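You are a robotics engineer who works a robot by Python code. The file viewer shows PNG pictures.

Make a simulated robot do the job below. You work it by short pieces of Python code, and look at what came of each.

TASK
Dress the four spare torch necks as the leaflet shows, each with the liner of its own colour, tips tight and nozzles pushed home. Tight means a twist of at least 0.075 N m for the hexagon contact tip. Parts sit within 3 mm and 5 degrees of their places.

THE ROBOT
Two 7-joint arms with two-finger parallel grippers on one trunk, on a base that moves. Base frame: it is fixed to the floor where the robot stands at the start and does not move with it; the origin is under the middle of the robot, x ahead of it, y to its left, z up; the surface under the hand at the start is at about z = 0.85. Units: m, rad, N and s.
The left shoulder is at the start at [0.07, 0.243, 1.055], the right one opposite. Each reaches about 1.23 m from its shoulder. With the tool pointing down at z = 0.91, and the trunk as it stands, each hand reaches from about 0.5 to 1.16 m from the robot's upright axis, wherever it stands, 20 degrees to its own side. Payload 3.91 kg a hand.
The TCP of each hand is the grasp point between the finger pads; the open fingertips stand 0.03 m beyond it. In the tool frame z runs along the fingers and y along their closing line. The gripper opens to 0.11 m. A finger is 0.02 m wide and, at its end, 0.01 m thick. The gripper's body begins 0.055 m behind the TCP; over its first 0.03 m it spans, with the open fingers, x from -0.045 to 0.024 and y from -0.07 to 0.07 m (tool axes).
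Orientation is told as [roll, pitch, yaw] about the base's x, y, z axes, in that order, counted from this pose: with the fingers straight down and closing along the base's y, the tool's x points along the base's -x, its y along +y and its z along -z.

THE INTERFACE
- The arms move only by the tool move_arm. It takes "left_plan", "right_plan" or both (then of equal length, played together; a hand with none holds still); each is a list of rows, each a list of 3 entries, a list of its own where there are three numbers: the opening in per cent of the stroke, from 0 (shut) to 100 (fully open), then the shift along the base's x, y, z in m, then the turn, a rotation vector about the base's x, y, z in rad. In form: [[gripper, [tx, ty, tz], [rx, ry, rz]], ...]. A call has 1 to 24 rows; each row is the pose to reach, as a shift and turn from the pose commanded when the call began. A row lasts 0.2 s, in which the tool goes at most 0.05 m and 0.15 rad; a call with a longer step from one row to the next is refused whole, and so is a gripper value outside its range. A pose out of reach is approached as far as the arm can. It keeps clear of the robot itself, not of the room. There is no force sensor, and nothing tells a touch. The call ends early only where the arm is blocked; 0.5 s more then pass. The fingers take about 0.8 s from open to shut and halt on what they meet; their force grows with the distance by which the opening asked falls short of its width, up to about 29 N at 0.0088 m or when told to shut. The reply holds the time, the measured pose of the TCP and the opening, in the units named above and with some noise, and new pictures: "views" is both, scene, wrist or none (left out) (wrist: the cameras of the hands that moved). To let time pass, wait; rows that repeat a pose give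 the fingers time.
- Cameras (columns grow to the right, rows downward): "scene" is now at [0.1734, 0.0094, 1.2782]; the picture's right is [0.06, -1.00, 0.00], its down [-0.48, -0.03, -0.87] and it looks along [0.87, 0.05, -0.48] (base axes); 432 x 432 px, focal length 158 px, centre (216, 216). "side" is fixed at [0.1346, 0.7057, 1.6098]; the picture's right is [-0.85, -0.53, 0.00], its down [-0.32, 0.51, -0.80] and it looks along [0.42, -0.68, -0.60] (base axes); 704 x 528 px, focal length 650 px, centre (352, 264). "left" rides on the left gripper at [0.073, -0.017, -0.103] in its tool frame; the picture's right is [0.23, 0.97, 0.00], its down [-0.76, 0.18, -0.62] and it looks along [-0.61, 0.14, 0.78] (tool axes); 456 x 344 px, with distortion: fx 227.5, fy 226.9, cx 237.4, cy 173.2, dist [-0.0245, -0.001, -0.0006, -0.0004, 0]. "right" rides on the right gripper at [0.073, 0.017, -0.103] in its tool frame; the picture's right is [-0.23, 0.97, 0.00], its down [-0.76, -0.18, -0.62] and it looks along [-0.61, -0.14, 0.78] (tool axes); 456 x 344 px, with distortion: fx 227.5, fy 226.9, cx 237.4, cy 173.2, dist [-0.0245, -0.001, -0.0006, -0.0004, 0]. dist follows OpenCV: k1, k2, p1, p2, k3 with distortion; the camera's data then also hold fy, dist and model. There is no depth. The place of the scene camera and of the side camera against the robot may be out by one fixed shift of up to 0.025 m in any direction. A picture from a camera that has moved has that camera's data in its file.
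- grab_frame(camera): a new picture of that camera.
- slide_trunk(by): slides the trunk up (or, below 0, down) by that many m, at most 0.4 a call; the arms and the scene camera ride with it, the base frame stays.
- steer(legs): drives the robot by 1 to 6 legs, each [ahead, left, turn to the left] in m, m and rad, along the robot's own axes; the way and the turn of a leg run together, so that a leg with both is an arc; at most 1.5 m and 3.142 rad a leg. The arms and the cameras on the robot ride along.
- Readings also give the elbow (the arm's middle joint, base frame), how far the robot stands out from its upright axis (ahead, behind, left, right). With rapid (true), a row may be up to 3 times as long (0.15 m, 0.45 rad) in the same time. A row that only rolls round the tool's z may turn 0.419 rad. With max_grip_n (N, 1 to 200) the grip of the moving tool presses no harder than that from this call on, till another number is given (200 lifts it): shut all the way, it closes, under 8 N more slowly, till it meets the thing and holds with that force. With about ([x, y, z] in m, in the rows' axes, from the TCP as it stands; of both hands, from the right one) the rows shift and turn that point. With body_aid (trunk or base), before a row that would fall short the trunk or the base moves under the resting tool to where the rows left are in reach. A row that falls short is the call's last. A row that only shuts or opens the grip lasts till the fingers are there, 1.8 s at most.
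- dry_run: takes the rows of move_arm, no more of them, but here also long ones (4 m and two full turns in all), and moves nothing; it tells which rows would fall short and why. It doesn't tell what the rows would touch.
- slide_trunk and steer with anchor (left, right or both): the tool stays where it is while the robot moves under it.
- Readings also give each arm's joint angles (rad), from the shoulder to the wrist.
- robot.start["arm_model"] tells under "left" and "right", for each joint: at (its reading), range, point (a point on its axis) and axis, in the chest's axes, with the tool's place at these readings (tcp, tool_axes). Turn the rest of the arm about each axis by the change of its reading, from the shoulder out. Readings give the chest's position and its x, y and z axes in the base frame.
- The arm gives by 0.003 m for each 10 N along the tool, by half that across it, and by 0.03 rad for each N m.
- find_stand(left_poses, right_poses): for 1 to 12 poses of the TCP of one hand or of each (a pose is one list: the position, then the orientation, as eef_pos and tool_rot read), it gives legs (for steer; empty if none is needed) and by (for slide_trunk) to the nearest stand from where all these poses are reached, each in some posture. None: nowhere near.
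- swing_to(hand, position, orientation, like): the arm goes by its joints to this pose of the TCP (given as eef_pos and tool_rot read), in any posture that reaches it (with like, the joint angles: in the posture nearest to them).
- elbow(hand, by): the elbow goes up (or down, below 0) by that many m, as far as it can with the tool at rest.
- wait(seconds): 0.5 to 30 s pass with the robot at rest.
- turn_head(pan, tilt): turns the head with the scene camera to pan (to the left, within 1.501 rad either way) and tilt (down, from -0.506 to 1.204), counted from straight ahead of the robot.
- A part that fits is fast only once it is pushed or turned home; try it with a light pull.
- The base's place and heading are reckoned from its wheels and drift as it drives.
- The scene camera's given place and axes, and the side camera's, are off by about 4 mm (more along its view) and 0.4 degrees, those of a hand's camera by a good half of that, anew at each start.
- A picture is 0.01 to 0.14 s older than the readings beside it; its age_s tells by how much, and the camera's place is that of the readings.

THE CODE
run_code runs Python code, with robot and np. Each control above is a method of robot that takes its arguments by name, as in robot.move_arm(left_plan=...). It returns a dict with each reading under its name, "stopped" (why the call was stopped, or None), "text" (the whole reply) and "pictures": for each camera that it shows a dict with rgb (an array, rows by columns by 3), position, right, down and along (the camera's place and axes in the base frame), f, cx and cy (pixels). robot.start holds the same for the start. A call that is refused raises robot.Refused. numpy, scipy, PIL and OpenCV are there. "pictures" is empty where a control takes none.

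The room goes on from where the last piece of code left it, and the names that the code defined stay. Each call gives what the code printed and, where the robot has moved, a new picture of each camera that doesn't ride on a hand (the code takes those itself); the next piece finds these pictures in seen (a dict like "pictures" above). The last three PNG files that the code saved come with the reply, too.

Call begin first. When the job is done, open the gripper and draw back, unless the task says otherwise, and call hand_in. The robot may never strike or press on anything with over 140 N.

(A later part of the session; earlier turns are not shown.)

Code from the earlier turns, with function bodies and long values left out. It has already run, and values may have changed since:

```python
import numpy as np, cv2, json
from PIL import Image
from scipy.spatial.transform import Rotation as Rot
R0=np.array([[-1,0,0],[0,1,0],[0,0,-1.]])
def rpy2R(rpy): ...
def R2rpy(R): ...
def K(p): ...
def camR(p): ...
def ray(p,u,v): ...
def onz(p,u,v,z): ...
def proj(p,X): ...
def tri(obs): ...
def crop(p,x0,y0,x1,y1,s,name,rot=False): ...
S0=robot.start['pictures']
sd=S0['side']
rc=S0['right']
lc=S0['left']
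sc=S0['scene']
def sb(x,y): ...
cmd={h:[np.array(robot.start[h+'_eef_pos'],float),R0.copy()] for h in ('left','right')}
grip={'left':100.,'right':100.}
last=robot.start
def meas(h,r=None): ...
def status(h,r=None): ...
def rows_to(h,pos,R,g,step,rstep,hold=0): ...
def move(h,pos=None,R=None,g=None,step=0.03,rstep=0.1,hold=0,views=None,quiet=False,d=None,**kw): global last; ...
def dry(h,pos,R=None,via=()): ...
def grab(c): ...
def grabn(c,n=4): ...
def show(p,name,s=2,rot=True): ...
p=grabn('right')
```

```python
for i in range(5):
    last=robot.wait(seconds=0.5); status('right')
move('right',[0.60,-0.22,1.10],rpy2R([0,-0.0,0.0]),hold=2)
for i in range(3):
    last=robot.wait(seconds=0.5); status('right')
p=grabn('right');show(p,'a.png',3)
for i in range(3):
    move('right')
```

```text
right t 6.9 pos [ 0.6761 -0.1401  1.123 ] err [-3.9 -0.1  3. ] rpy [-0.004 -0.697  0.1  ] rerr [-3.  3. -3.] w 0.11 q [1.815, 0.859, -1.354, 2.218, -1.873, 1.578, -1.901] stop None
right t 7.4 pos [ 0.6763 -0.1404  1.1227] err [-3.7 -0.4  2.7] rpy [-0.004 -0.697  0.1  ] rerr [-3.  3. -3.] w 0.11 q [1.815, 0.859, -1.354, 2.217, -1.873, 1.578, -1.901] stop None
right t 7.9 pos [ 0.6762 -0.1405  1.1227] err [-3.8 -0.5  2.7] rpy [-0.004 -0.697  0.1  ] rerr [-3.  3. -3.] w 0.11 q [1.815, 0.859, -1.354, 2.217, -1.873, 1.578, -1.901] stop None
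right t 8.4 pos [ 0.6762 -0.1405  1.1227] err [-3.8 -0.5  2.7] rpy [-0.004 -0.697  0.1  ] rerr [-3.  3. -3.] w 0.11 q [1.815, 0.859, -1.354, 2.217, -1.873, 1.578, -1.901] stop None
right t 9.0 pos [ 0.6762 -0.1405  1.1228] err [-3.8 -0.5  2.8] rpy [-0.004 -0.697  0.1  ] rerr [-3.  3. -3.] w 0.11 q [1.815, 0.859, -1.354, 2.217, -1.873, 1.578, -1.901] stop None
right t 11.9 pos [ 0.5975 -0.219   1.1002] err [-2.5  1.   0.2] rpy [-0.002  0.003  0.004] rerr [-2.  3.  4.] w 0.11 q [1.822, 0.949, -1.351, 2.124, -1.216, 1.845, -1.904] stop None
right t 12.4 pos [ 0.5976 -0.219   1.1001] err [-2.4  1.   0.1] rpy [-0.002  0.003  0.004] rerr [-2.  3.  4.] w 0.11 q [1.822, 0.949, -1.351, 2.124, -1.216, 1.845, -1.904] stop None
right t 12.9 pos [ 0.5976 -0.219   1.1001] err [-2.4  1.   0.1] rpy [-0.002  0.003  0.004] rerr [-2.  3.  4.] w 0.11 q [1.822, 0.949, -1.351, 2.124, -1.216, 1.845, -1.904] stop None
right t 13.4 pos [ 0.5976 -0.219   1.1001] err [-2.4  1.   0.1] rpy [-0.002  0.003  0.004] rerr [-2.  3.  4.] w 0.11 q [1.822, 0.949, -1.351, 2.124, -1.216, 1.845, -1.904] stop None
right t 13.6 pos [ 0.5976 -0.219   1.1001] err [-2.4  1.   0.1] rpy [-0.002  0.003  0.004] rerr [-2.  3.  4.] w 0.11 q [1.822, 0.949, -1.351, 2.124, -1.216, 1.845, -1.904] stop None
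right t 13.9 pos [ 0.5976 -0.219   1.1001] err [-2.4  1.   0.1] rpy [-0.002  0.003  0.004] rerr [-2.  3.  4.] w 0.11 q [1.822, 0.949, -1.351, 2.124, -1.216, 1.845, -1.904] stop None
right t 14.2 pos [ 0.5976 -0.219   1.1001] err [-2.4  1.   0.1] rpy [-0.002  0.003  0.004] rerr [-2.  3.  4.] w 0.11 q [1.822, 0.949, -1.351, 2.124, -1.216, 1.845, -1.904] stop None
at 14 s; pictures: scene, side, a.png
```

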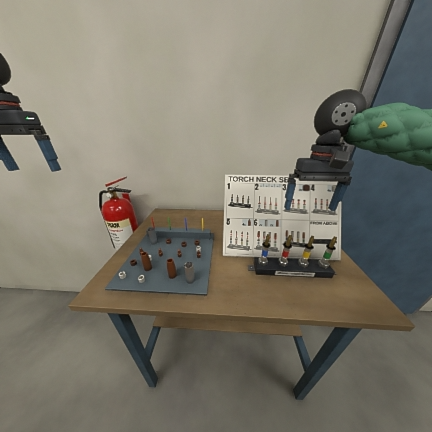

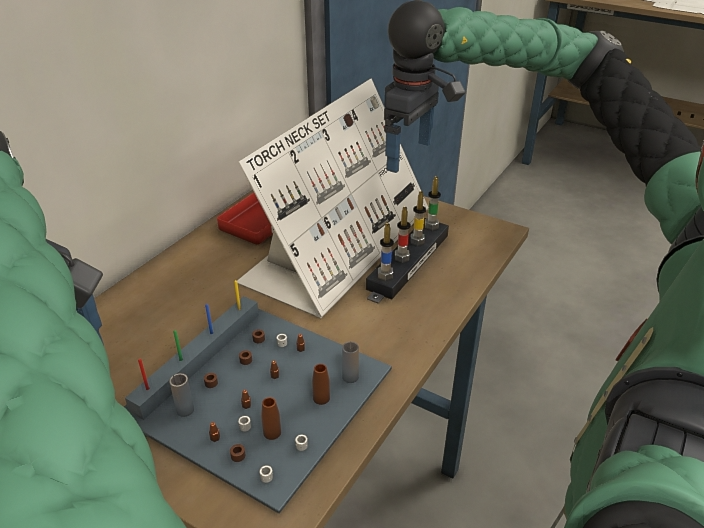

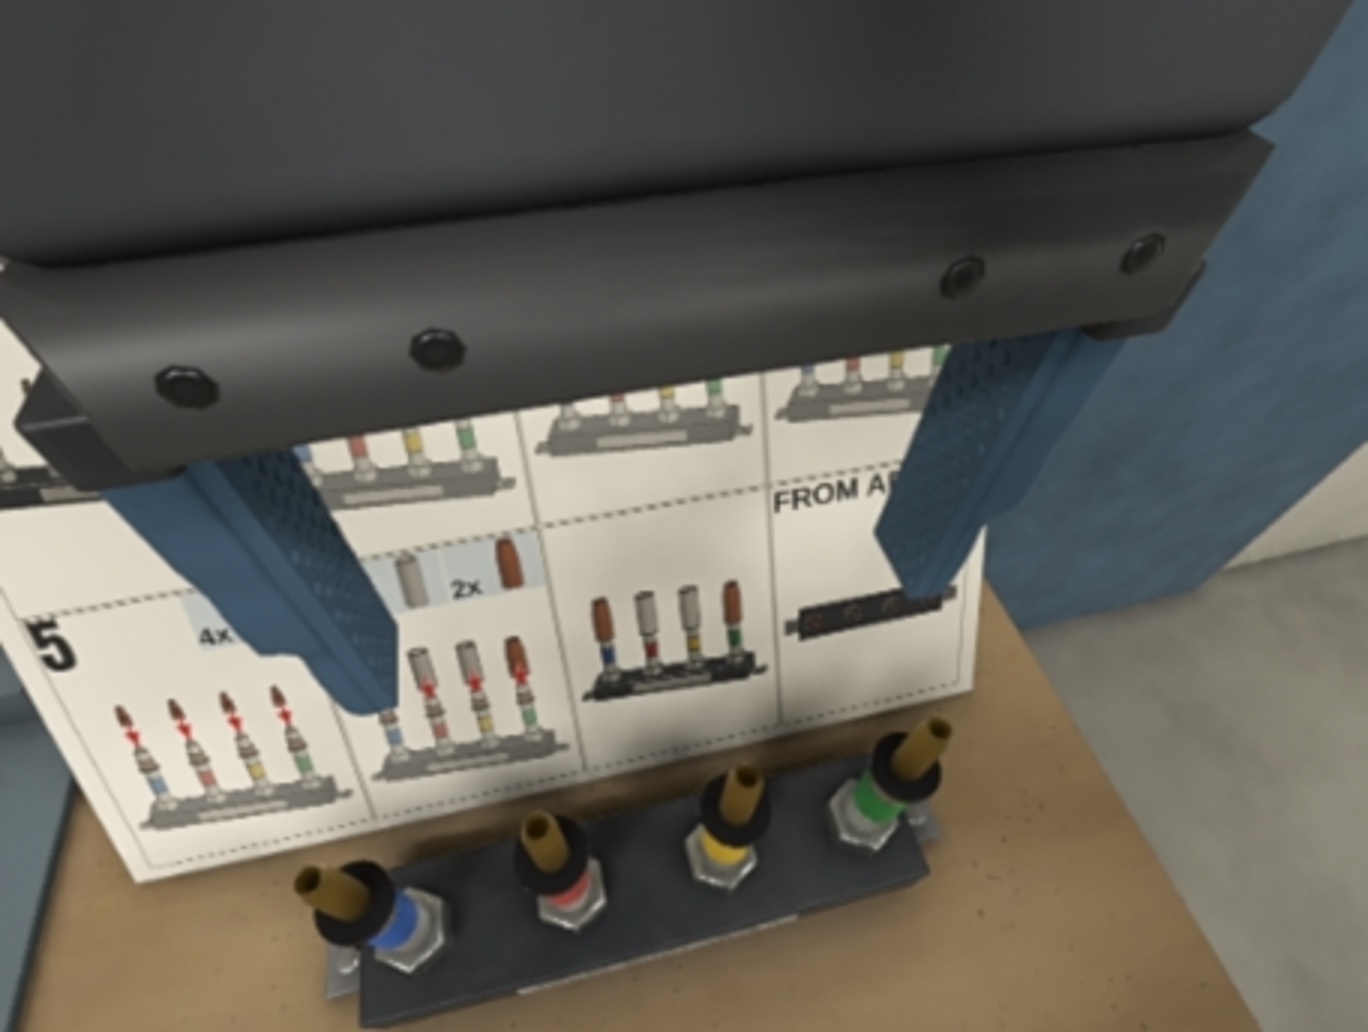

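```python
def settle(t=1.0):
    global last
    last=robot.wait(seconds=t); return last
def snap(h,n=3):
    p=grabn(h,n); p['tp'],p['tR']=meas(h); p['w']=last[h+'_gripper_width']; p['hand']=h; p['q']=last[h+'_joint angles']
    return p
calR=[]
poses=[([0.60,-0.22,1.10],[0,0,0]),([0.57,-0.15,1.08],[0,0,0.4]),([0.57,-0.28,1.08],[0,-0.3,-0.3]),([0.58,-0.24,1.09],[0,0,0.9]),([0.60,-0.25,1.10],[0,0,1.5]),
 ([0.60,-0.32,1.10],[0.35,0,1.5]),([0.56,-0.33,1.08],[0.3,-0.3,0.7]),([0.55,-0.2,1.07],[0,-0.4,0.0]),([0.58,-0.16,1.10],[0,0,-0.6]),([0.60,-0.2,1.16],[0,0.2,0.0]),([0.56,-0.22,1.06],[0,0,0.2])]
for P,o in poses:
    R=Rot.from_euler('x',o[0]).as_matrix()@Rot.from_euler('z',o[2]).as_matrix()@rpy2R([0,o[1],0])
    move('right',P,R,quiet=True); settle(1.0); status('right')
    calR.append(snap('right'))
def mont(ps,name,cols=4,s=1,rows=(0,230),rot=True):
    ims=[(p['rgb'] if isinstance(p,dict) else p)[rows[0]:rows[1]] for p in ps]
    if rot: ims=[i[::-1,::-1] for i in ims]
    while len(ims)%cols: ims.append(np.zeros_like(ims[0]))
    M=np.vstack([np.hstack(ims[i:i+cols]) for i in range(0,len(ims),cols)])
    Image.fromarray(M).resize((int(M.shape[1]*s),int(M.shape[0]*s)),Image.BICUBIC).save(name)
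mont(calR,'a.png',3)
```

```text
right t 15.5 pos [ 0.5976 -0.219   1.1001] err [-2.4  1.   0.1] rpy [-0.002  0.003  0.004] rerr [-2.  3.  4.] w 0.11 q [1.822, 0.949, -1.351, 2.124, -1.216, 1.845, -1.904] stop None
right t 17.8 pos [ 0.5675 -0.152   1.0795] err [-2.5 -2.  -0.5] rpy [-0.004 -0.001  0.399] rerr [-3. -2. -1.] w 0.11 q [1.765, 0.846, -1.318, 2.199, -1.236, 1.81, -2.129] stop None
right t 20.8 pos [ 0.5682 -0.2794  1.0787] err [-1.8  0.6 -1.3] rpy [-0.003 -0.298 -0.301] rerr [-2.  3. -2.] w 0.11 q [1.789, 1.119, -1.326, 2.327, -1.504, 1.805, -1.648] stop None
right t 24.7 pos [ 0.576  -0.2421  1.0908] err [-4.  -2.1  0.8] rpy [0.004 0.002 0.897] rerr [ 1.  4. -3.] w 0.11 q [1.726, 1.007, -1.271, 2.189, -1.244, 1.864, -2.796] stop None
right t 27.0 pos [ 0.5853 -0.2444  1.0935] err [-14.7   5.6  -6.5] rpy [0.    0.003 1.135] rerr [  -3.    1. -365.] w 0.11 q [1.52, 0.946, -1.014, 2.168, -1.295, 2.007, -3.0] stop None
right t 28.6 pos [ 0.5836 -0.2512  1.0946] err [-16.4  68.8  -5.4] rpy [ 0.021 -0.038  1.124] rerr [-304.   76. -369.] w 0.11 q [1.44, 0.955, -0.93, 2.176, -1.302, 2.007, -3.002] stop None
right t 31.7 pos [ 0.5438 -0.2616  1.0741] err [-16.2  68.4  -5.9] rpy [ 0.264 -0.092  0.303] rerr [-166.  355. -292.] w 0.11 q [1.459, 1.152, -1.009, 2.274, -1.197, 1.684, -2.272] stop None
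right t 34.8 pos [ 0.5358 -0.1311  1.0621] err [-14.2  68.9  -7.9] rpy [ 0.013 -0.099 -0.38 ] rerr [  70.  295. -374.] w 0.11 q [1.723, 0.82, -1.295, 2.311, -1.333, 1.798, -1.243] stop None
right t 37.8 pos [ 0.5644 -0.0901  1.0918] err [-15.6  69.9  -8.2] rpy [-0.136  0.272 -0.999] rerr [ 101.  288. -377.] w 0.11 q [1.724, 0.757, -1.319, 2.094, -1.005, 1.705, -0.723] stop None
right t 40.6 pos [ 0.584  -0.1292  1.1523] err [-16.   70.8  -7.7] rpy [-0.227  0.46  -0.429] rerr [-156.  300. -351.] w 0.11 q [1.909, 0.73, -1.494, 1.918, -0.73, 1.925, -1.398] stop None
right t 42.8 pos [ 0.5454 -0.151   1.052 ] err [-14.6  69.   -8. ] rpy [-0.135  0.272 -0.195] rerr [-136.  273. -374.] w 0.11 q [1.894, 0.824, -1.585, 2.159, -1.0, 1.773, -1.587] stop None
at 43 s; pictures: scene, side, a.png
```

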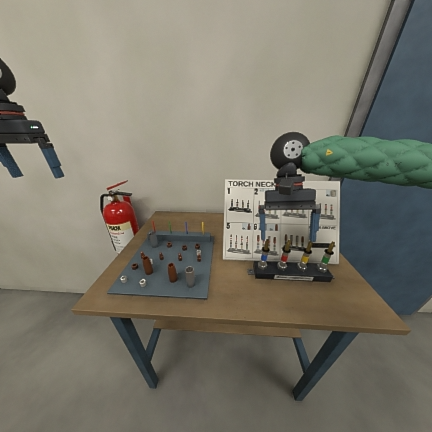

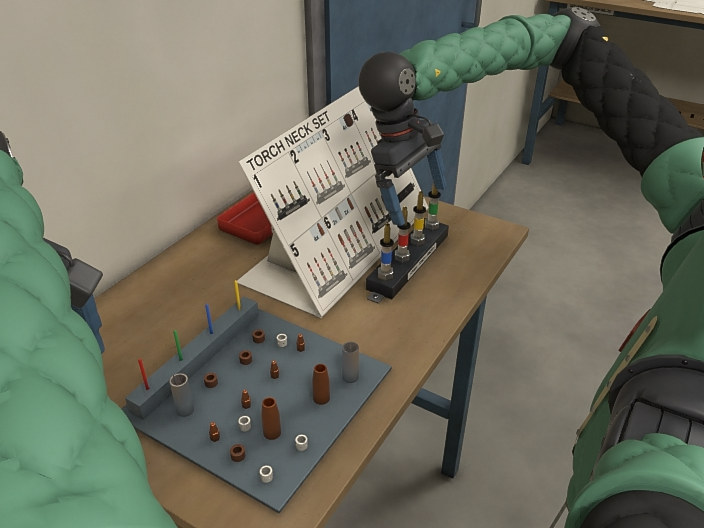

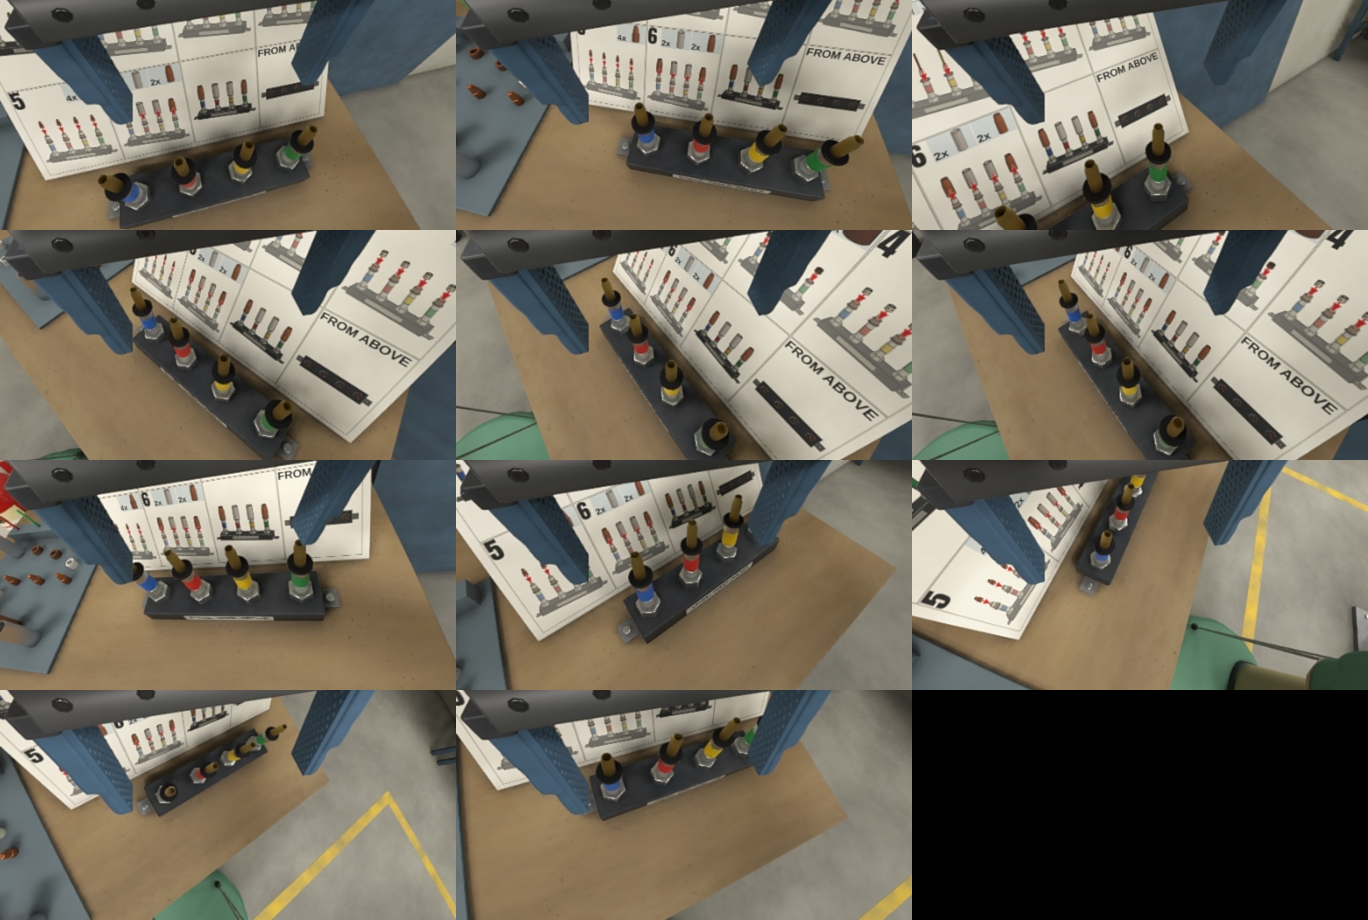

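```python
print(last['text'])
cmd['right']=list(meas('right'))
r=dry('right',cmd['right'][0]+[0,0,0.05]); print({k:v for k,v in r.items() if k not in('text','pictures')})
r=dry('right',cmd['right'][0]+[0,0,0.05],rpy2R([0,0,1.8])); print({k:v for k,v in r.items() if k not in('text','pictures')})
```

```text
time: 42.8
left_eef_pos: [0.5837, 0.5203, 1.196]
left_tool_rot: [-0.002, 0.0, -0.001]
left_gripper_width: 0.11
left_joint angles: [-0.047, 2.065, 0.339, 1.916, 2.129, -1.639, 0.464]
left_elbow: [0.1178, 0.7125, 1.3365]
right_eef_pos: [0.5454, -0.151, 1.052]
right_tool_rot: [-0.135, 0.272, -0.195]
right_gripper_width: 0.11
right_joint angles: [1.894, 0.824, -1.585, 2.159, -1.0, 1.773, -1.587]
right_elbow: [0.4463, -0.6164, 1.1937]
trunk travel left (down, up): [-0.516, 0.424]
robot x, y, heading: [0.0018, 0.0006, -0.003]
stands out: [0.661, 0.27, 0.812, 0.691]
chest position: [0.007, 0.0023, 1.0699]
chest axes: [[1.0, 0.0, -0.0071], [0.0, 1.0, -0.0017], [0.0071, 0.0017, 1.0]]
head pan, tilt: [0.059, 0.497]
every row is in reach
{'stopped': None, 'every row is in reach': ''}
right hand would fall short: row 1 (row 1: joint 6, 7 at its end (1 is at the shoulder); short by 0.011 m and 0.419 rad; another posture of the arm reaches the last pose; with body_aid the robot looks for a place from which the rows are in reach)
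{'stopped': None, 'right hand would fall short': 'row 1 (row 1: joint 6, 7 at its end (1 is at the shoulder); short by 0.011 m and 0.419 rad; another posture of the arm reaches the last pose; with body_aid the robot looks for a place from which the rows are in reach)'}
at 43 s; pictures: scene, side
```

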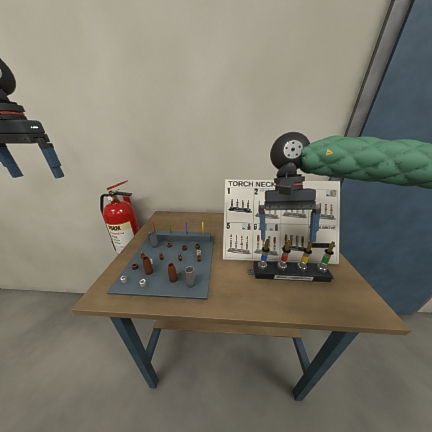

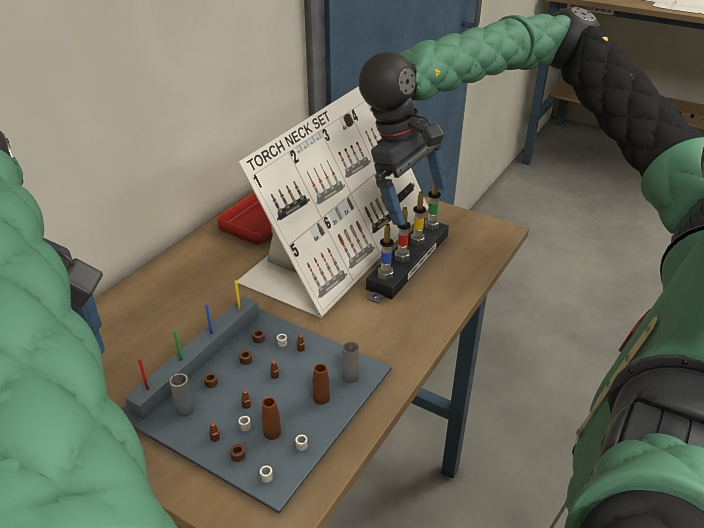

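```python
def reach_ok(h,rows):
    r=robot.dry_run(**{h+'_plan':rows})
    return ('every row is in reach' in r['text']), r['text']
def move(h,pos=None,R=None,g=None,step=0.03,rstep=0.1,hold=0,quiet=False,d=None,check=True,tol=0.012,**kw):
    global last
    pos=cmd[h][0].copy() if pos is None else np.array(pos,float)
    if d is not None: pos=pos+np.array(d,float)
    R=cmd[h][1].copy() if R is None else R
    n,dd,rv=rows_to(h,pos,R,g,step,rstep)
    if check and (np.linalg.norm(dd)>0.012 or np.linalg.norm(rv)>0.03):
        m=min(n,8)
        ok,t=reach_ok(h,[[grip[h],[float(x) for x in dd*(i+1)/m],[float(x) for x in rv*(i+1)/m]] for i in range(m)])
        if not ok: raise RuntimeError('would fall short: '+t)
    if g is not None: grip[h]=float(g)
    fr=[(i+1)/n for i in range(n)]+[1.0]*hold
    p0,Ra=cmd[h][0].copy(),cmd[h][1].copy()
    done=0.
    while fr:
        ch,fr=fr[:24],fr[24:]
        rows=[[grip[h],[float(x) for x in dd*(f-done)],[float(x) for x in rv*(f-done)]] for f in ch]
        a={h+'_plan':rows}; a.update(kw)
        last=robot.move_arm(**a)
        done=ch[-1]
        cmd[h]=[p0+dd*done,Rot.from_rotvec(rv*done).as_matrix()@Ra]
        mp,mR=meas(h)
        e=np.linalg.norm(mp-cmd[h][0]); er=np.linalg.norm(Rot.from_matrix(mR@cmd[h][1].T).as_rotvec())
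        if last['stopped'] or 'short' in last['text'] or e>tol or er>0.04:
            print('TROUBLE',e,er,last['text']); 
            cmd[h]=list(meas(h))
            raise RuntimeError('stopped: '+str(last['stopped']))
    if not quiet: status(h)
    return last
def yawR(y): return rpy2R([0,0,y])
move('right',d=[0,0,0.08])
move('right',[0.55,-0.55,1.15],yawR(0.3))
for P in ([0.578,-0.118,1.03],[0.578,-0.31,1.03],[0.578,-0.31,1.13],[0.49,0.1,0.92],[0.74,0.1,0.95],[0.48,0.33,0.89]):
    for y in (-1.57,-0.8,0,0.8,1.57):
        p0,Ra=cmd['left']
        ok,t=reach_ok('left',[[100,list(map(float,np.array(P)-p0)),[0,0,0]],[100,list(map(float,np.array(P)-p0)),[0,0,y]]])
        print(P,y,'ok' if ok else t[:170])
```

```text
right t 43.8 pos [ 0.5479 -0.148   1.1313] err [ 2.5  3.  -0.7] rpy [-0.135  0.272 -0.195] rerr [0. 0. 0.] w 0.11 q [1.972, 0.799, -1.52, 2.089, -0.888, 1.861, -1.58] stop None
right t 47.7 pos [ 0.5478 -0.5486  1.1527] err [-2.2  1.4  2.7] rpy [0.002 0.007 0.298] rerr [-0.  7. -2.] w 0.11 q [2.142, 1.45, -1.613, 1.995, -1.272, 2.018, -2.831] stop None
[0.578, -0.118, 1.03] -1.57 left hand would fall short: row 1, 2 (row 1: joint 1, 2 at its end (1 is at the shoulder); short by 0.137 m and 0.0 rad; another posture of the arm reaches the last pose;
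[0.578, -0.118, 1.03] -0.8 left hand would fall short: row 1, 2 (row 1: joint 1, 2 at its end (1 is at the shoulder); short by 0.137 m and 0.0 rad; another posture of the arm reaches the last pose;
[0.578, -0.118, 1.03] 0 left hand would fall short: row 1, 2 (row 1: joint 1, 2 at its end (1 is at the shoulder); short by 0.137 m and 0.0 rad; another posture of the arm reaches the last pose;
[0.578, -0.118, 1.03] 0.8 left hand would fall short: row 1, 2 (row 1: joint 1, 2 at its end (1 is at the shoulder); short by 0.137 m and 0.0 rad; another posture of the arm reaches the last pose;
[0.578, -0.118, 1.03] 1.57 left hand would fall short: row 1, 2 (row 1: joint 1, 2 at its end (1 is at the shoulder); short by 0.137 m and 0.0 rad; another posture of the arm reaches the last pose;
[0.578, -0.31, 1.03] -1.57 left hand would fall short: row 1, 2 (row 1: joint 1, 2 at its end (1 is at the shoulder); short by 0.334 m and 0.0 rad; another posture of the arm reaches the last pose;
[0.578, -0.31, 1.03] -0.8 left hand would fall short: row 1, 2 (row 1: joint 1, 2 at its end (1 is at the shoulder); short by 0.334 m and 0.0 rad; another posture of the arm reaches the last pose;
[0.578, -0.31, 1.03] 0 left hand would fall short: row 1, 2 (row 1: joint 1, 2 at its end (1 is at the shoulder); short by 0.334 m and 0.0 rad; another posture of the arm reaches the last pose;
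[0.578, -0.31, 1.03] 0.8 left hand would fall short: row 1, 2 (row 1: joint 1, 2 at its end (1 is at the shoulder); short by 0.334 m and 0.0 rad; another posture of the arm reaches the last pose;
[0.578, -0.31, 1.03] 1.57 left hand would fall short: row 1, 2 (row 1: joint 1, 2 at its end (1 is at the shoulder); short by 0.334 m and 0.0 rad; another posture of the arm reaches the last pose;
[0.578, -0.31, 1.13] -1.57 left hand would fall short: row 1, 2 (row 1: joint 2 at its end (1 is at the shoulder); short by 0.334 m and 0.0 rad; another posture of the arm reaches the last pose; wi
[0.578, -0.31, 1.13] -0.8 left hand would fall short: row 1, 2 (row 1: joint 2 at its end (1 is at the shoulder); short by 0.334 m and 0.0 rad; another posture of the arm reaches the last pose; wi
[0.578, -0.31, 1.13] 0 left hand would fall short: row 1, 2 (row 1: joint 2 at its end (1 is at the shoulder); short by 0.334 m and 0.0 rad; another posture of the arm reaches the last pose; wi
[0.578, -0.31, 1.13] 0.8 left hand would fall short: row 1, 2 (row 1: joint 2 at its end (1 is at the shoulder); short by 0.334 m and 0.0 rad; another posture of the arm reaches the last pose; wi
[0.578, -0.31, 1.13] 1.57 left hand would fall short: row 1, 2 (row 1: joint 2 at its end (1 is at the shoulder); short by 0.334 m and 0.0 rad; another posture of the arm reaches the last pose; wi
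[0.49, 0.1, 0.92] -1.57 ok
[0.49, 0.1, 0.92] -0.8 ok
[0.49, 0.1, 0.92] 0 ok
[0.49, 0.1, 0.92] 0.8 ok
[0.49, 0.1, 0.92] 1.57 ok
[0.74, 0.1, 0.95] -1.57 ok
[0.74, 0.1, 0.95] -0.8 ok
[0.74, 0.1, 0.95] 0 ok
[0.74, 0.1, 0.95] 0.8 ok
[0.74, 0.1, 0.95] 1.57 ok
[0.48, 0.33, 0.89] -1.57 ok
[0.48, 0.33, 0.89] -0.8 ok
[0.48, 0.33, 0.89] 0 ok
[0.48, 0.33, 0.89] 0.8 ok
[0.48, 0.33, 0.89] 1.57 ok
at 48 s; pictures: scene, side
```

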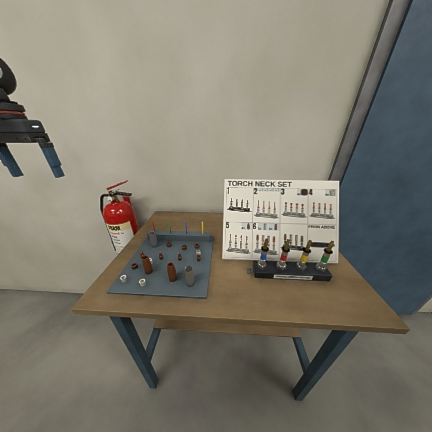

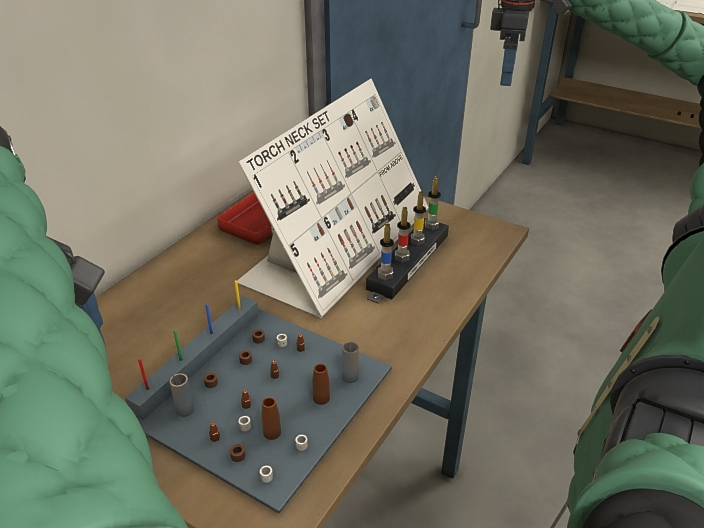

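```python
from scipy.optimize import least_squares
AM=robot.start['arm_model']
def fk(h,q,chest=None,full=False):
    m=AM[h]; R=np.eye(3); t=np.zeros(3); pts=[]
    for i in range(7):
        a=np.array(m['axis'][i]);a=a/np.linalg.norm(a);p=np.array(m['point'][i])
        pts.append(R@p+t)
        Q=Rot.from_rotvec(a*(q[i]-m['at'][i])).as_matrix()
        t=t+R@(p-Q@p); R=R@Q
    P=R@np.array(m['tcp'])+t; T=R@np.array(m['tool_axes']).T
    if chest is None: chest=(np.array(last['chest position']),np.array(last['chest axes']).T)
    c,C=chest
    if full: return c+C@P,C@T,[c+C@x for x in pts]
    return c+C@P,C@T
def ik(h,P,R,q0,chest=None,w=0.002,margin=0.05):
    rg=np.array(AM[h]['range'])
    def f(q):
        p,T=fk(h,q,chest); return np.r_[p-P,0.3*Rot.from_matrix(T@R.T).as_rotvec(),w*(q-q0)]
    s=least_squares(f,np.clip(q0,rg[:,0]+margin+1e-3,rg[:,1]-margin-1e-3),bounds=(rg[:,0]+margin,rg[:,1]-margin))
    return s.x,np.linalg.norm(s.fun[:6])
for h in('left','right'):
    p,T=fk(h,last[h+'_joint angles']); print(p,meas(h)[0],Rot.from_matrix(T@meas(h)[1].T).as_rotvec())
for p in calR:
    pass
np.set_printoptions(precision=4,suppress=True,linewidth=200)
rng=np.random.default_rng(0)
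for cz,cx,cy in ((1.07,0.007,0),(1.25,0.007,0),(1.25,-0.1,0)):
    ch=(np.array([cx,cy,cz]),np.eye(3))
    print('chest',ch[0])
    for q0 in ([1.8,0.7,1.2,1.94,1.2,-1.9,1.7],[1.8,0.7,1.2,1.94,-1.9,1.9,-1.4]):
      q0=np.array(q0)
      for P in ([0.578,-0.118,1.03],[0.578,-0.31,1.03],[0.578,-0.31,1.13],[0.49,0.1,0.9],[0.74,0.1,0.95],[0.48,0.33,0.89]):
        q,e=ik('left',np.array(P),yawR(0),q0,ch)
        print(P,q.round(2),round(e,4),fk('left',q,ch,True)[2][3].round(2))
```

```text
[0.57660884 0.51584406 1.20423963] [0.5858 0.5191 1.1974] [ 0.00248144 -0.00647997  0.0003701 ]
[ 0.54020579 -0.55089924  1.15717788] [ 0.5478 -0.5486  1.1527] [ 0.00100352 -0.00664246  0.00287412]
chest [0.007 0.    1.07 ]
[0.578, -0.118, 1.03] [ 1.46  0.26 -1.17  1.96  1.62 -1.96  1.7 ] 0.0 [0.6  0.34 1.03]
[0.578, -0.31, 1.03] [ 1.47 -0.1  -1.2   1.64  1.5  -1.96  1.7 ] 0.0 [0.6  0.15 1.03]
[0.578, -0.31, 1.13] [ 1.64 -0.1  -1.17  1.57  1.66 -1.96  1.7 ] 0.0 [0.6  0.15 1.13]
[0.49, 0.1, 0.9] [ 1.12  0.7  -1.06  2.41  1.5  -1.96  1.61] 0.0 [0.47 0.56 0.9 ]
[0.74, 0.1, 0.95] [ 1.28  0.59 -1.07  1.84  1.42 -1.96  1.17] 0.0 [0.52 0.51 0.96]
[0.48, 0.33, 0.89] [ 0.61  1.14 -0.47  2.46  1.49 -1.96  1.1 ] 0.0 [0.23 0.73 0.89]
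[0.578, -0.118, 1.03] [ 1.46  0.26 -1.17  1.96 -1.52  1.96 -1.44] 0.0 [0.6  0.34 1.03]
[0.578, -0.31, 1.03] [ 1.47 -0.1  -1.2   1.64 -1.64  1.96 -1.44] 0.0 [0.6  0.15 1.03]
[0.578, -0.31, 1.13] [ 1.64 -0.1  -1.17  1.57 -1.49  1.96 -1.44] 0.0 [0.6  0.15 1.13]
[0.49, 0.1, 0.9] [ 1.12  0.7  -1.06  2.41 -1.64  1.96 -1.53] 0.0 [0.47 0.56 0.9 ]
[0.74, 0.1, 0.95] [ 1.28  0.59 -1.07  1.84 -1.72  1.96 -1.98] 0.0 [0.52 0.51 0.96]
[0.48, 0.33, 0.89] [ 0.61  1.14 -0.47  2.46 -1.65  1.96 -2.05] 0.0 [0.23 0.73 0.89]
chest [0.007 0.    1.25 ]
[0.578, -0.118, 1.03] [ 1.13  0.27 -1.2   2.01  1.27 -1.96  1.6 ] 0.0 [0.56 0.35 1.04]
[0.578, -0.31, 1.03] [ 1.15 -0.09 -1.23  1.68  1.17 -1.96  1.61] 0.0 [0.56 0.16 1.05]
[0.578, -0.31, 1.13] [ 1.33 -0.09 -1.22  1.67  1.36 -1.96  1.68] 0.0 [0.59 0.16 1.14]
[0.49, 0.1, 0.9] [ 0.67  0.67 -1.    2.35  1.02 -1.96  1.36] 0.0 [0.36 0.55 0.92]
[0.74, 0.1, 0.95] [ 0.89  0.51 -0.9   1.83  1.05 -1.96  1.01] 0.0 [0.46 0.48 0.97]
[0.48, 0.33, 0.89] [ 0.1   0.9  -0.28  2.39  1.   -1.95  0.84] 0.0 [0.14 0.66 0.92]
[0.578, -0.118, 1.03] [ 1.13  0.27 -1.2   2.   -1.87  1.96 -1.54] 0.0 [0.56 0.35 1.04]
[0.578, -0.31, 1.03] [ 1.15 -0.09 -1.23  1.68 -1.98  1.96 -1.53] 0.0 [0.56 0.16 1.05]
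[0.578, -0.31, 1.13] [ 1.33 -0.09 -1.22  1.67 -1.78  1.96 -1.46] 0.0 [0.59 0.16 1.14]
[0.49, 0.1, 0.9] [ 0.67  0.67 -1.    2.35 -2.12  1.96 -1.78] 0.0 [0.36 0.55 0.92]
[0.74, 0.1, 0.95] [ 0.89  0.51 -0.9   1.83 -2.09  1.96 -2.13] 0.0 [0.46 0.48 0.97]
[0.48, 0.33, 0.89] [ 0.11  0.92 -0.29  2.39 -2.14  1.93 -2.3 ] 0.0 [0.14 0.66 0.92]
chest [-0.1   0.    1.25]
[0.578, -0.118, 1.03] [ 1.13  0.23 -1.13  1.78  1.2  -1.96  1.38] 0.0 [0.45 0.33 1.04]
[0.578, -0.31, 1.03] [ 1.14 -0.12 -1.14  1.45  1.06 -1.96  1.38] 0.0 [0.46 0.14 1.05]
[0.578, -0.31, 1.13] [ 1.33 -0.11 -1.16  1.45  1.27 -1.96  1.45] 0.0 [0.49 0.15 1.14]
[0.49, 0.1, 0.9] [ 0.71  0.6  -0.92  2.13  1.01 -1.96  1.19] 0.0 [0.28 0.52 0.92]
[0.74, 0.1, 0.95] [ 0.94  0.38 -0.82  1.54  0.93 -1.96  0.8 ] 0.0 [0.39 0.42 0.97]
[0.48, 0.33, 0.89] [ 0.33  0.83 -0.41  2.17  0.99 -1.96  0.76] 0.0 [0.12 0.63 0.91]
[0.578, -0.118, 1.03] [ 1.13  0.23 -1.13  1.78 -1.94  1.96 -1.76] 0.0 [0.45 0.33 1.04]
[0.578, -0.31, 1.03] [ 1.14 -0.12 -1.14  1.45 -2.08  1.96 -1.77] 0.0 [0.46 0.14 1.05]
[0.578, -0.31, 1.13] [ 1.33 -0.11 -1.16  1.45 -1.88  1.96 -1.7 ] 0.0 [0.49 0.15 1.14]
[0.49, 0.1, 0.9] [ 0.71  0.6  -0.92  2.13 -2.13  1.96 -1.96] 0.0 [0.28 0.52 0.92]
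[0.74, 0.1, 0.95] [ 0.94  0.38 -0.82  1.54 -2.21  1.96 -2.34] 0.0 [0.39 0.42 0.97]
[0.48, 0.33, 0.89] [ 0.33  0.83 -0.41  2.17 -2.15  1.96 -2.38] 0.0 [0.12 0.63 0.91]
at 48 s; pictures: none, as the robot has not moved
```

```python
# nominal mount from the pictures' data
def mount_of(p):
    return p['tR'].T@(np.array(p['position'])-p['tp']), p['tR'].T@camR(p)
ms=[mount_of(p) for p in calR]
print(np.array([m[0] for m in ms]))
nomR=(np.mean([m[0] for m in ms],0),Rot.from_matrix([m[1] for m in ms]).mean().as_matrix())
print(nomR, np.array([Rot.from_matrix(m[1]@nomR[1].T).as_rotvec() for m in ms]))
def gripmask(ps):
    A=np.array([cv2.cvtColor(p['rgb'],cv2.COLOR_RGB2HSV) for p in ps]).astype(float)
    v=A[...,2].max(0)
    return v
v=gripmask(calR)
Image.fromarray(v.astype(np.uint8)).resize((912,688)).save('a.png')
```

```text
[[ 0.0738  0.0154 -0.1034]
 [ 0.0751  0.0174 -0.1032]
 [ 0.0734  0.0144 -0.1017]
 [ 0.0731  0.017  -0.1012]
 [ 0.0729  0.0187 -0.1021]
 [ 0.0725  0.0177 -0.1016]
 [ 0.0731  0.0162 -0.1026]
 [ 0.0741  0.0167 -0.1038]
 [ 0.0738  0.0164 -0.1012]
 [ 0.0726  0.0167 -0.1033]
 [ 0.0744  0.0175 -0.103 ]]
(array([ 0.0735,  0.0167, -0.1025]), array([[-0.2275, -0.7615, -0.6069],
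       [ 0.9738, -0.1779, -0.1418],
       [-0.    , -0.6232,  0.7821]])) [[ 0.0017 -0.0001  0.0005]
 [-0.0009  0.0002  0.0021]
 [-0.0024  0.0006  0.0016]
 [-0.0006  0.0015 -0.0024]
 [ 0.0022 -0.0019  0.0028]
 [-0.0011  0.003  -0.0002]
 [-0.0007 -0.0015 -0.0023]
 [ 0.0003  0.0005  0.    ]
 [ 0.0003 -0.0008 -0.0035]
 [-0.0005 -0.0013  0.002 ]
 [ 0.0016 -0.0002 -0.0007]]
at 48 s; pictures: a.png
```

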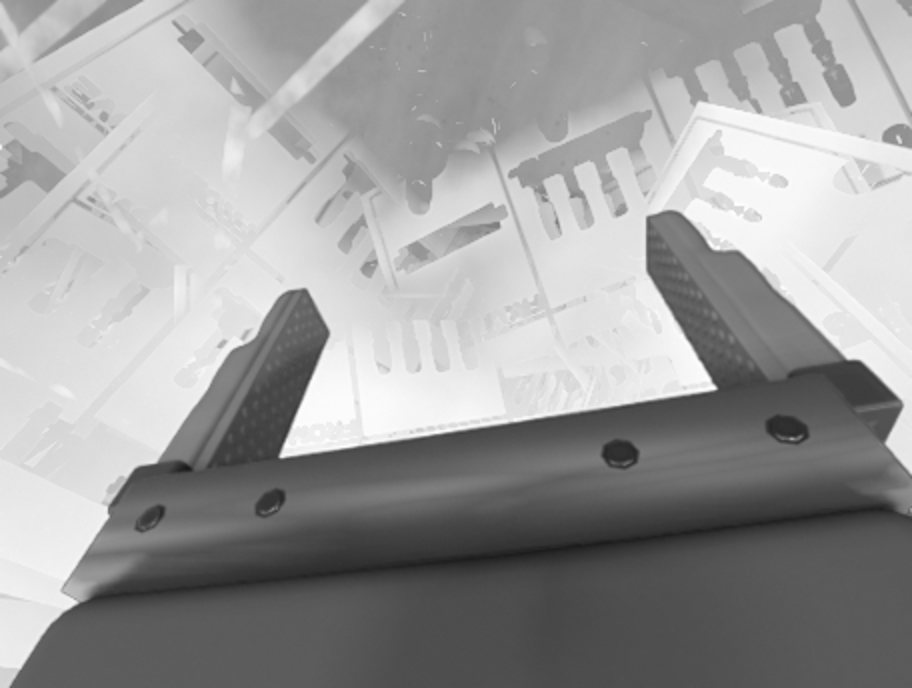

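```python
def mask_for(hand,shape=(344,456)):
    m=np.full(shape,255,np.uint8)
    if hand=='right':
        poly=np.array([[0,688],[0,560],[100,470],[275,275],[315,275],[345,330],[305,440],[695,375],[630,275],[630,200],[690,195],[830,345],[912,360],[912,688]])/2
    else:
        poly=np.array([[0,688],[0,360],[80,320],[255,190],[310,195],[312,270],[250,360],[650,435],[605,325],[635,270],[680,275],[820,450],[912,560],[912,688]])/2
    cv2.fillPoly(m,[poly.astype(np.int32)],0); return m
sift=cv2.SIFT_create(contrastThreshold=0.015,enable_precise_upscale=True) if 'enable_precise_upscale' in cv2.SIFT_create.__doc__ else cv2.SIFT_create(contrastThreshold=0.015)
print(cv2.__version__,'enable_precise_upscale' in cv2.SIFT_create.__doc__)
def feats(p):
    g=cv2.cvtColor(p['rgb'],cv2.COLOR_RGB2GRAY)
    kp,de=sift.detectAndCompute(g,mask_for(p['hand']))
    uv=np.array([k.pt for k in kp]); sz=np.array([k.size for k in kp])
    de=np.sqrt(de/de.sum(1,keepdims=True))
    keep=sz<9
    uv=uv[keep];de=de[keep]
    xy=cv2.undistortPoints(uv[:,None,:],K(p),np.array(p['dist'],float))[:,0]
    return uv,xy,de
def tracks(ps,thr=3.0):
    F=[feats(p) for p in ps]; par={}
    def find(a):
        while par.setdefault(a,a)!=a: a=par[a]
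        return a
    for i in range(len(ps)):
        for j in range(i+1,len(ps)):
            D=1-F[i][2]@F[j][2].T
            di=np.c_[F[i][1],np.ones(len(F[i][1]))]@camR(ps[i]).T; dj=np.c_[F[j][1],np.ones(len(F[j][1]))]@camR(ps[j]).T
            b=np.array(ps[j]['position'])-ps[i]['position']
            n=np.cross(b,di); n/=np.linalg.norm(n,axis=1,keepdims=True)
            E=np.abs(n@(dj/np.linalg.norm(dj,axis=1,keepdims=True)).T)*227
            D2=np.where(E<8,D,9)
            o=np.argsort(D2,1)[:,:2]; back=D2.argmin(0)
            for a in range(len(o)):
                c=o[a,0]
                if D2[a,c]<0.08 and D2[a,c]<0.55*D2[a,o[a,1]] and back[c]==a: par[find((i,a))]=find((j,c))
    G={}
    for k in list(par): G.setdefault(find(k),[]).append(k)
    T=[]
    for g in G.values():
        if len(g)>=3 and len(set(i for i,_ in g))==len(g):
            X,res=tri([(ps[i],*F[i][0][a]) for i,a in g])
            if max(res)<0.005 and 0.35<X[0]<0.85 and 0.8<X[2]<1.15: T.append((X,[(i,F[i][1][a]) for i,a in g]))
    return T
def ba(ps,T,base,free=False,sp=0.001,sr=0.002,verbose=True):
    # base: list of (pos,R) of a frame rigid with the camera
    ci=np.array([i for _,o in T for i,_ in o]); ti=np.array([k for k,(_,o) in enumerate(T) for _ in o]); xy=np.array([x for _,o in T for _,x in o])
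    BP=np.array([b[0] for b in base]);BR=np.array([b[1] for b in base]); n=len(ps)
    wts=np.ones(len(ci))
    def cams(x):
        P=BP+BR@x[:3]; R=BR@Rot.from_rotvec(x[3:6]).as_matrix()
        if free:
            e=x[6:].reshape(n,6); P=P+e[:,:3]; R=Rot.from_rotvec(e[:,3:]).as_matrix()@R
        return P,R
    def resid(x):
        P,R=cams(x)
        d=np.einsum('nij,nj->ni',R[ci],np.c_[xy,np.ones(len(xy))]); d/=np.linalg.norm(d,axis=1,keepdims=True)
        M=(np.eye(3)-d[:,:,None]*d[:,None,:])*wts[:,None,None]**2
        A=np.zeros((len(T),3,3));b=np.zeros((len(T),3)); np.add.at(A,ti,M); np.add.at(b,ti,np.einsum('nij,nj->ni',M,P[ci]))
        X=np.linalg.solve(A+1e-12*np.eye(3),b[...,None])[...,0]
        Xc=np.einsum('nji,nj->ni',R[ci],X[ti]-P[ci])
        return (Xc[:,:2]/Xc[:,2:]-xy)*227,X
    def f(x):
        r=(resid(x)[0]*wts[:,None]).ravel()/0.35
        pr=[x[:3]/0.003,x[3:6]/0.006]
        if free: e=x[6:].reshape(n,6); pr+=[(e[:,:3]/sp).ravel(),(e[:,3:]/sr).ravel()]
        return np.concatenate([r]+pr)
    x=np.zeros(6+(6*n if free else 0))
    for it in range(5):
        s=least_squares(f,x,x_scale=0.001); x=s.x
        e=np.linalg.norm(resid(x)[0],axis=1); wts=1/np.sqrt(1+(e/max(0.4,1.5*np.median(e)))**4)
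    cov=np.linalg.inv(s.jac.T@s.jac)
    if verbose: print('median px',np.median(e).round(3),'mount',(x[:6]*1000).round(2),'sd',(np.sqrt(np.diag(cov))[:6]*1000).round(2))
    return x,resid(x)[1],e,ci
TR=tracks(calR); print(len(TR),np.bincount([i for _,o in TR for i,_ in o]))
bc=[(np.array(p['position']),camR(p)) for p in calR]
bt=[(p['tp']+p['tR']@nomR[0],p['tR']@nomR[1]) for p in calR]
for b in (bc,bt):
    ba(calR,TR,b)
    x,X,e,ci=ba(calR,TR,b,True); print((x[6:].reshape(-1,6)*1000).round(1))
```

```text
4.12.0 True
245 [ 86 104  67 174 174 167  52  52  26  22  16]
median px 0.36 mount [  4.51  -1.68  -2.29  -4.95 -10.5   -2.07] sd [0.33 0.33 0.19 0.89 1.04 0.56]
median px 0.117 mount [ 0.56 -1.57 -0.66 -1.51  0.44 -1.31] sd [0.87 1.14 1.48 1.63 2.51 3.05]
[[-0.5  0.5 -1.2  1.7 -0.3 -0.8]
 [ 0.7  0.5  0.1  0.  -1.   0.1]
 [ 0.2  0.4  0.5 -1.6 -0.4  2.1]
 [ 0.2  0.3  0.8  0.3 -0.7 -1.1]
 [ 0.1 -0.3  0.2 -0.2  1.4  0.2]
 [-0.3 -0.3  0.5 -0.3 -0.7 -0.6]
 [-0.2 -0.4 -0.4  0.4  0.8 -0.6]
 [-0.1 -0.4 -1.1  0.2  0.8 -0.6]
 [ 0.3 -0.4  0.7  0.2  0.2 -1.3]
 [-0.6  0.3  0.3  0.3  0.7  1.6]
 [ 0.2 -0.2 -0.4 -0.5  0.   1.1]]
median px 0.263 mount [ 1.82 -1.66 -0.34 -6.7  -2.04 -3.37] sd [0.29 0.29 0.17 0.81 0.9  0.48]
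median px 0.115 mount [ 1.2   0.33  0.31 -0.68 -0.55 -0.96] sd [0.85 1.13 1.48 1.63 2.51 3.02]
[[-0.6 -0.5 -0.4 -0.4  0.4 -0.9]
 [-0.5  0.1  0.7 -0.  -0.2 -2.1]
 [ 0.3 -0.1 -0.3 -0.7  0.   0.5]
 [ 0.6  0.3 -0.3 -0.5  0.2  1.4]
 [-0.4  0.1  0.2  1.2 -0.1 -1.5]
 [-0.3  0.  -0.3 -1.6  0.7  0.8]
 [ 0.5  0.1  0.1  1.1 -0.5 -0.1]
 [-0.1 -0.3 -0.3  0.4  0.3 -0.5]
 [ 0.1  0.3 -0.1  0.3 -0.1  1.1]
 [ 0.3 -0.2  0.4 -0.2 -0.5  0.7]
 [ 0.1  0.2  0.1  0.1 -0.1  0.5]]
at 48 s; pictures: none, as the robot has not moved
```

```python
r=robot.turn_head(pan=-1.45,tilt=0.9); show(r['pictures']['scene'],'a.png',1.5,False)
last=robot.turn_head(pan=-0.1,tilt=0.55)
```

```text
at 52 s; pictures: scene, side, a.png
```

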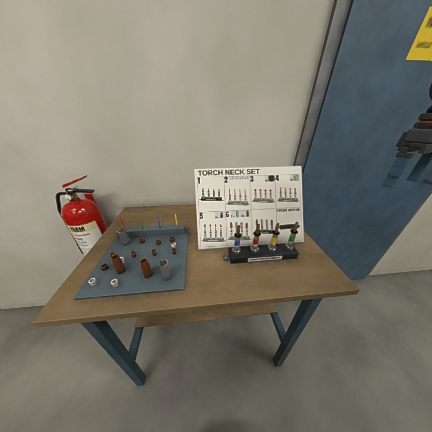

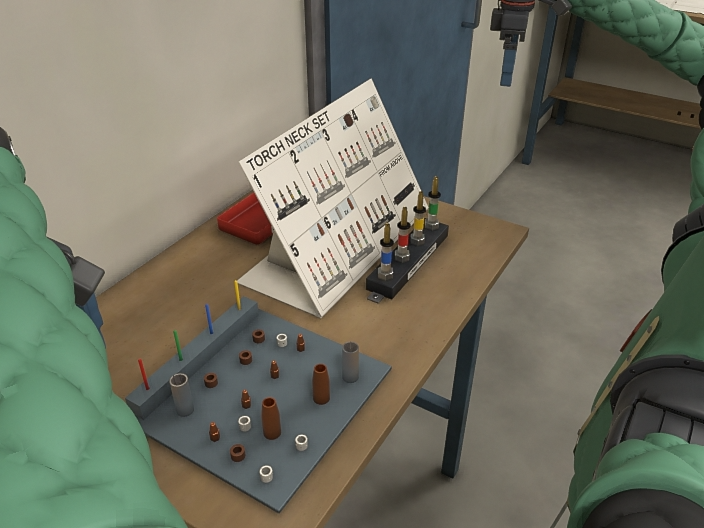

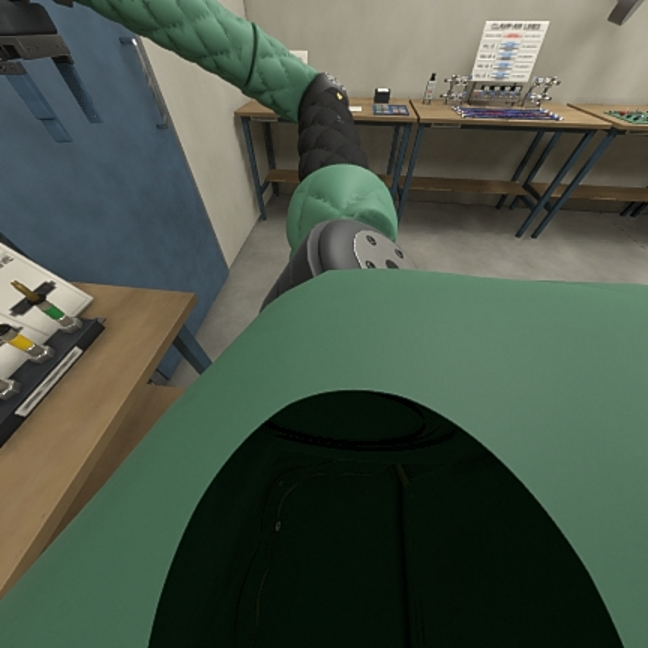

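```python
last=robot.steer(legs=[[-0.12,-0.10,0.0]]); print(last['text'])
last=robot.slide_trunk(by=0.08); settle(1); print(last['text'])
for h in cmd: cmd[h]=list(meas(h))
q,e=ik('left',np.array([0.52,0.30,1.2]),yawR(0),np.array([1.8,0.7,-1.5,2.0,1.4,-1.75,1.6]),margin=0.2); print(q,e,fk('left',q,None,True)[2][3])
```

```text
time: 53.1
left_eef_pos: [0.4665, 0.4185, 1.1953]
left_tool_rot: [-0.004, 0.004, -0.001]
left_gripper_width: 0.11
left_joint angles: [-0.058, 2.068, 0.34, 1.908, 2.129, -1.637, 0.459]
left_elbow: [-0.002, 0.6093, 1.3384]
right_eef_pos: [0.4273, -0.6505, 1.1525]
right_tool_rot: [-0.001, 0.011, 0.294]
right_gripper_width: 0.11
right_joint angles: [2.138, 1.447, -1.613, 1.993, -1.274, 2.016, -2.829]
right_elbow: [0.0309, -0.8781, 1.1249]
trunk travel left (down, up): [-0.514, 0.426]
robot x, y, heading: [-0.1251, -0.1069, -0.002]
stands out: [0.643, 0.27, 0.81, 0.856]
chest position: [-0.1175, -0.1022, 1.0688]
chest axes: [[1.0, -0.0021, -0.007], [0.0021, 1.0, -0.0006], [0.007, 0.0006, 1.0]]
head pan, tilt: [-0.099, 0.55]
time: 55.6
left_eef_pos: [0.4615, 0.4162, 1.2778]
left_tool_rot: [0.0, 0.002, -0.003]
left_gripper_width: 0.11
left_joint angles: [-0.052, 2.065, 0.34, 1.911, 2.128, -1.639, 0.461]
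left_elbow: [-0.0021, 0.6093, 1.4145]
right_eef_pos: [0.4242, -0.6527, 1.233]
right_tool_rot: [0.0, 0.01, 0.294]
right_gripper_width: 0.11
right_joint angles: [2.133, 1.45, -1.604, 1.997, -1.274, 2.018, -2.829]
right_elbow: [0.0308, -0.8813, 1.2051]
trunk travel left (down, up): [-0.594, 0.346]
robot x, y, heading: [-0.1247, -0.1066, -0.002]
stands out: [0.639, 0.27, 0.809, 0.857]
chest position: [-0.118, -0.1041, 1.1486]
chest axes: [[1.0, -0.0019, -0.0054], [0.0019, 1.0, 0.0004], [0.0054, -0.0004, 1.0]]
head pan, tilt: [-0.099, 0.55]
[ 2.0693  1.1802 -1.6995  1.9529  1.8775 -1.8071  0.7997] 2.6804670825282834e-05 [0.1582 0.6215 1.2622]
at 56 s; pictures: scene, side
```

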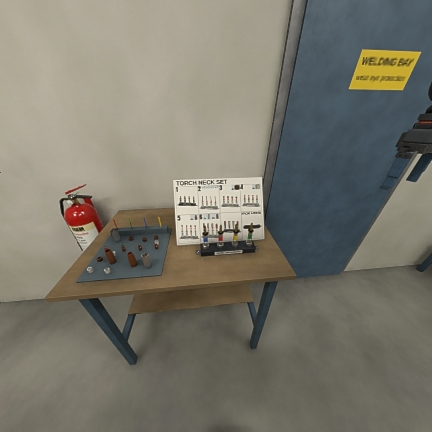

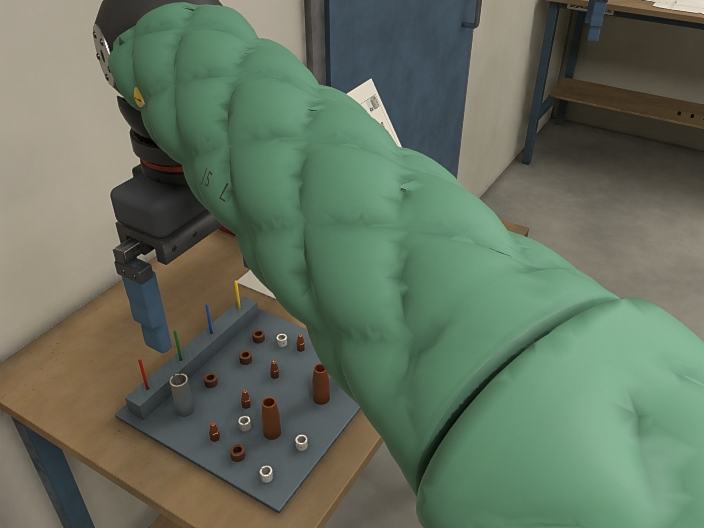

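```python
q,e=ik('left',np.array([0.48,0.25,1.22]),yawR(0),np.array([2.1,1.0,-1.75,2.0,1.8,-1.7,0.9]),margin=0.25); print(q,e,fk('left',q,None,True)[2][3])
last=robot.swing_to(hand='left',position=[0.48,0.25,1.22],orientation=[0,0,0],like=[float(x) for x in q]); print(last['text'])
settle(1)
cmd['left']=[np.array([0.48,0.25,1.22]),yawR(0)]; status('left')
for P in ([0.578,-0.118,1.03],[0.578,-0.31,1.03],[0.578,-0.31,1.13],[0.49,0.1,0.92],[0.74,0.1,0.95],[0.48,0.33,0.89]):
    for y in (-3.1,-1.57,0,0.8,1.57):
        p0,Ra=cmd['left']
        ok,t=reach_ok('left',[[100,list(map(float,np.array(P)-p0)),[0,0,0]],[100,list(map(float,np.array(P)-p0)),[0,0,y]]])
        if not ok: print(P,y,t[:170])
```

```text
[ 2.2402  1.1443 -1.8345  2.0458  1.9759 -1.7571  0.9058] 8.130130148258849e-06 [0.1521 0.6129 1.3031]
time: 65.1
left_eef_pos: [0.4806, 0.2493, 1.2197]
left_tool_rot: [0.0, -0.002, 0.004]
left_gripper_width: 0.11
left_joint angles: [2.187, 1.157, -1.744, 2.066, 1.969, -1.792, 0.937]
left_elbow: [0.1556, 0.6212, 1.2895]
right_eef_pos: [0.4251, -0.6531, 1.2333]
right_tool_rot: [0.002, 0.007, 0.298]
right_gripper_width: 0.11
right_joint angles: [2.145, 1.45, -1.614, 1.997, -1.272, 2.018, -2.829]
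right_elbow: [0.0284, -0.8794, 1.202]
trunk travel left (down, up): [-0.594, 0.346]
robot x, y, heading: [-0.1247, -0.1066, -0.002]
stands out: [0.664, 0.27, 0.809, 0.858]
chest position: [-0.1168, -0.1033, 1.1476]
chest axes: [[1.0, -0.0019, -0.0064], [0.0019, 1.0, 0.0009], [0.0064, -0.0009, 1.0]]
head pan, tilt: [-0.099, 0.55]
left t 66.1 pos [0.4806 0.2493 1.2197] err [ 0.6 -0.7 -0.3] rpy [ 0.    -0.002  0.004] rerr [ 0. -2.  4.] w 0.11 q [2.187, 1.157, -1.744, 2.065, 1.969, -1.792, 0.937] stop None
at 66 s; pictures: scene, side
```

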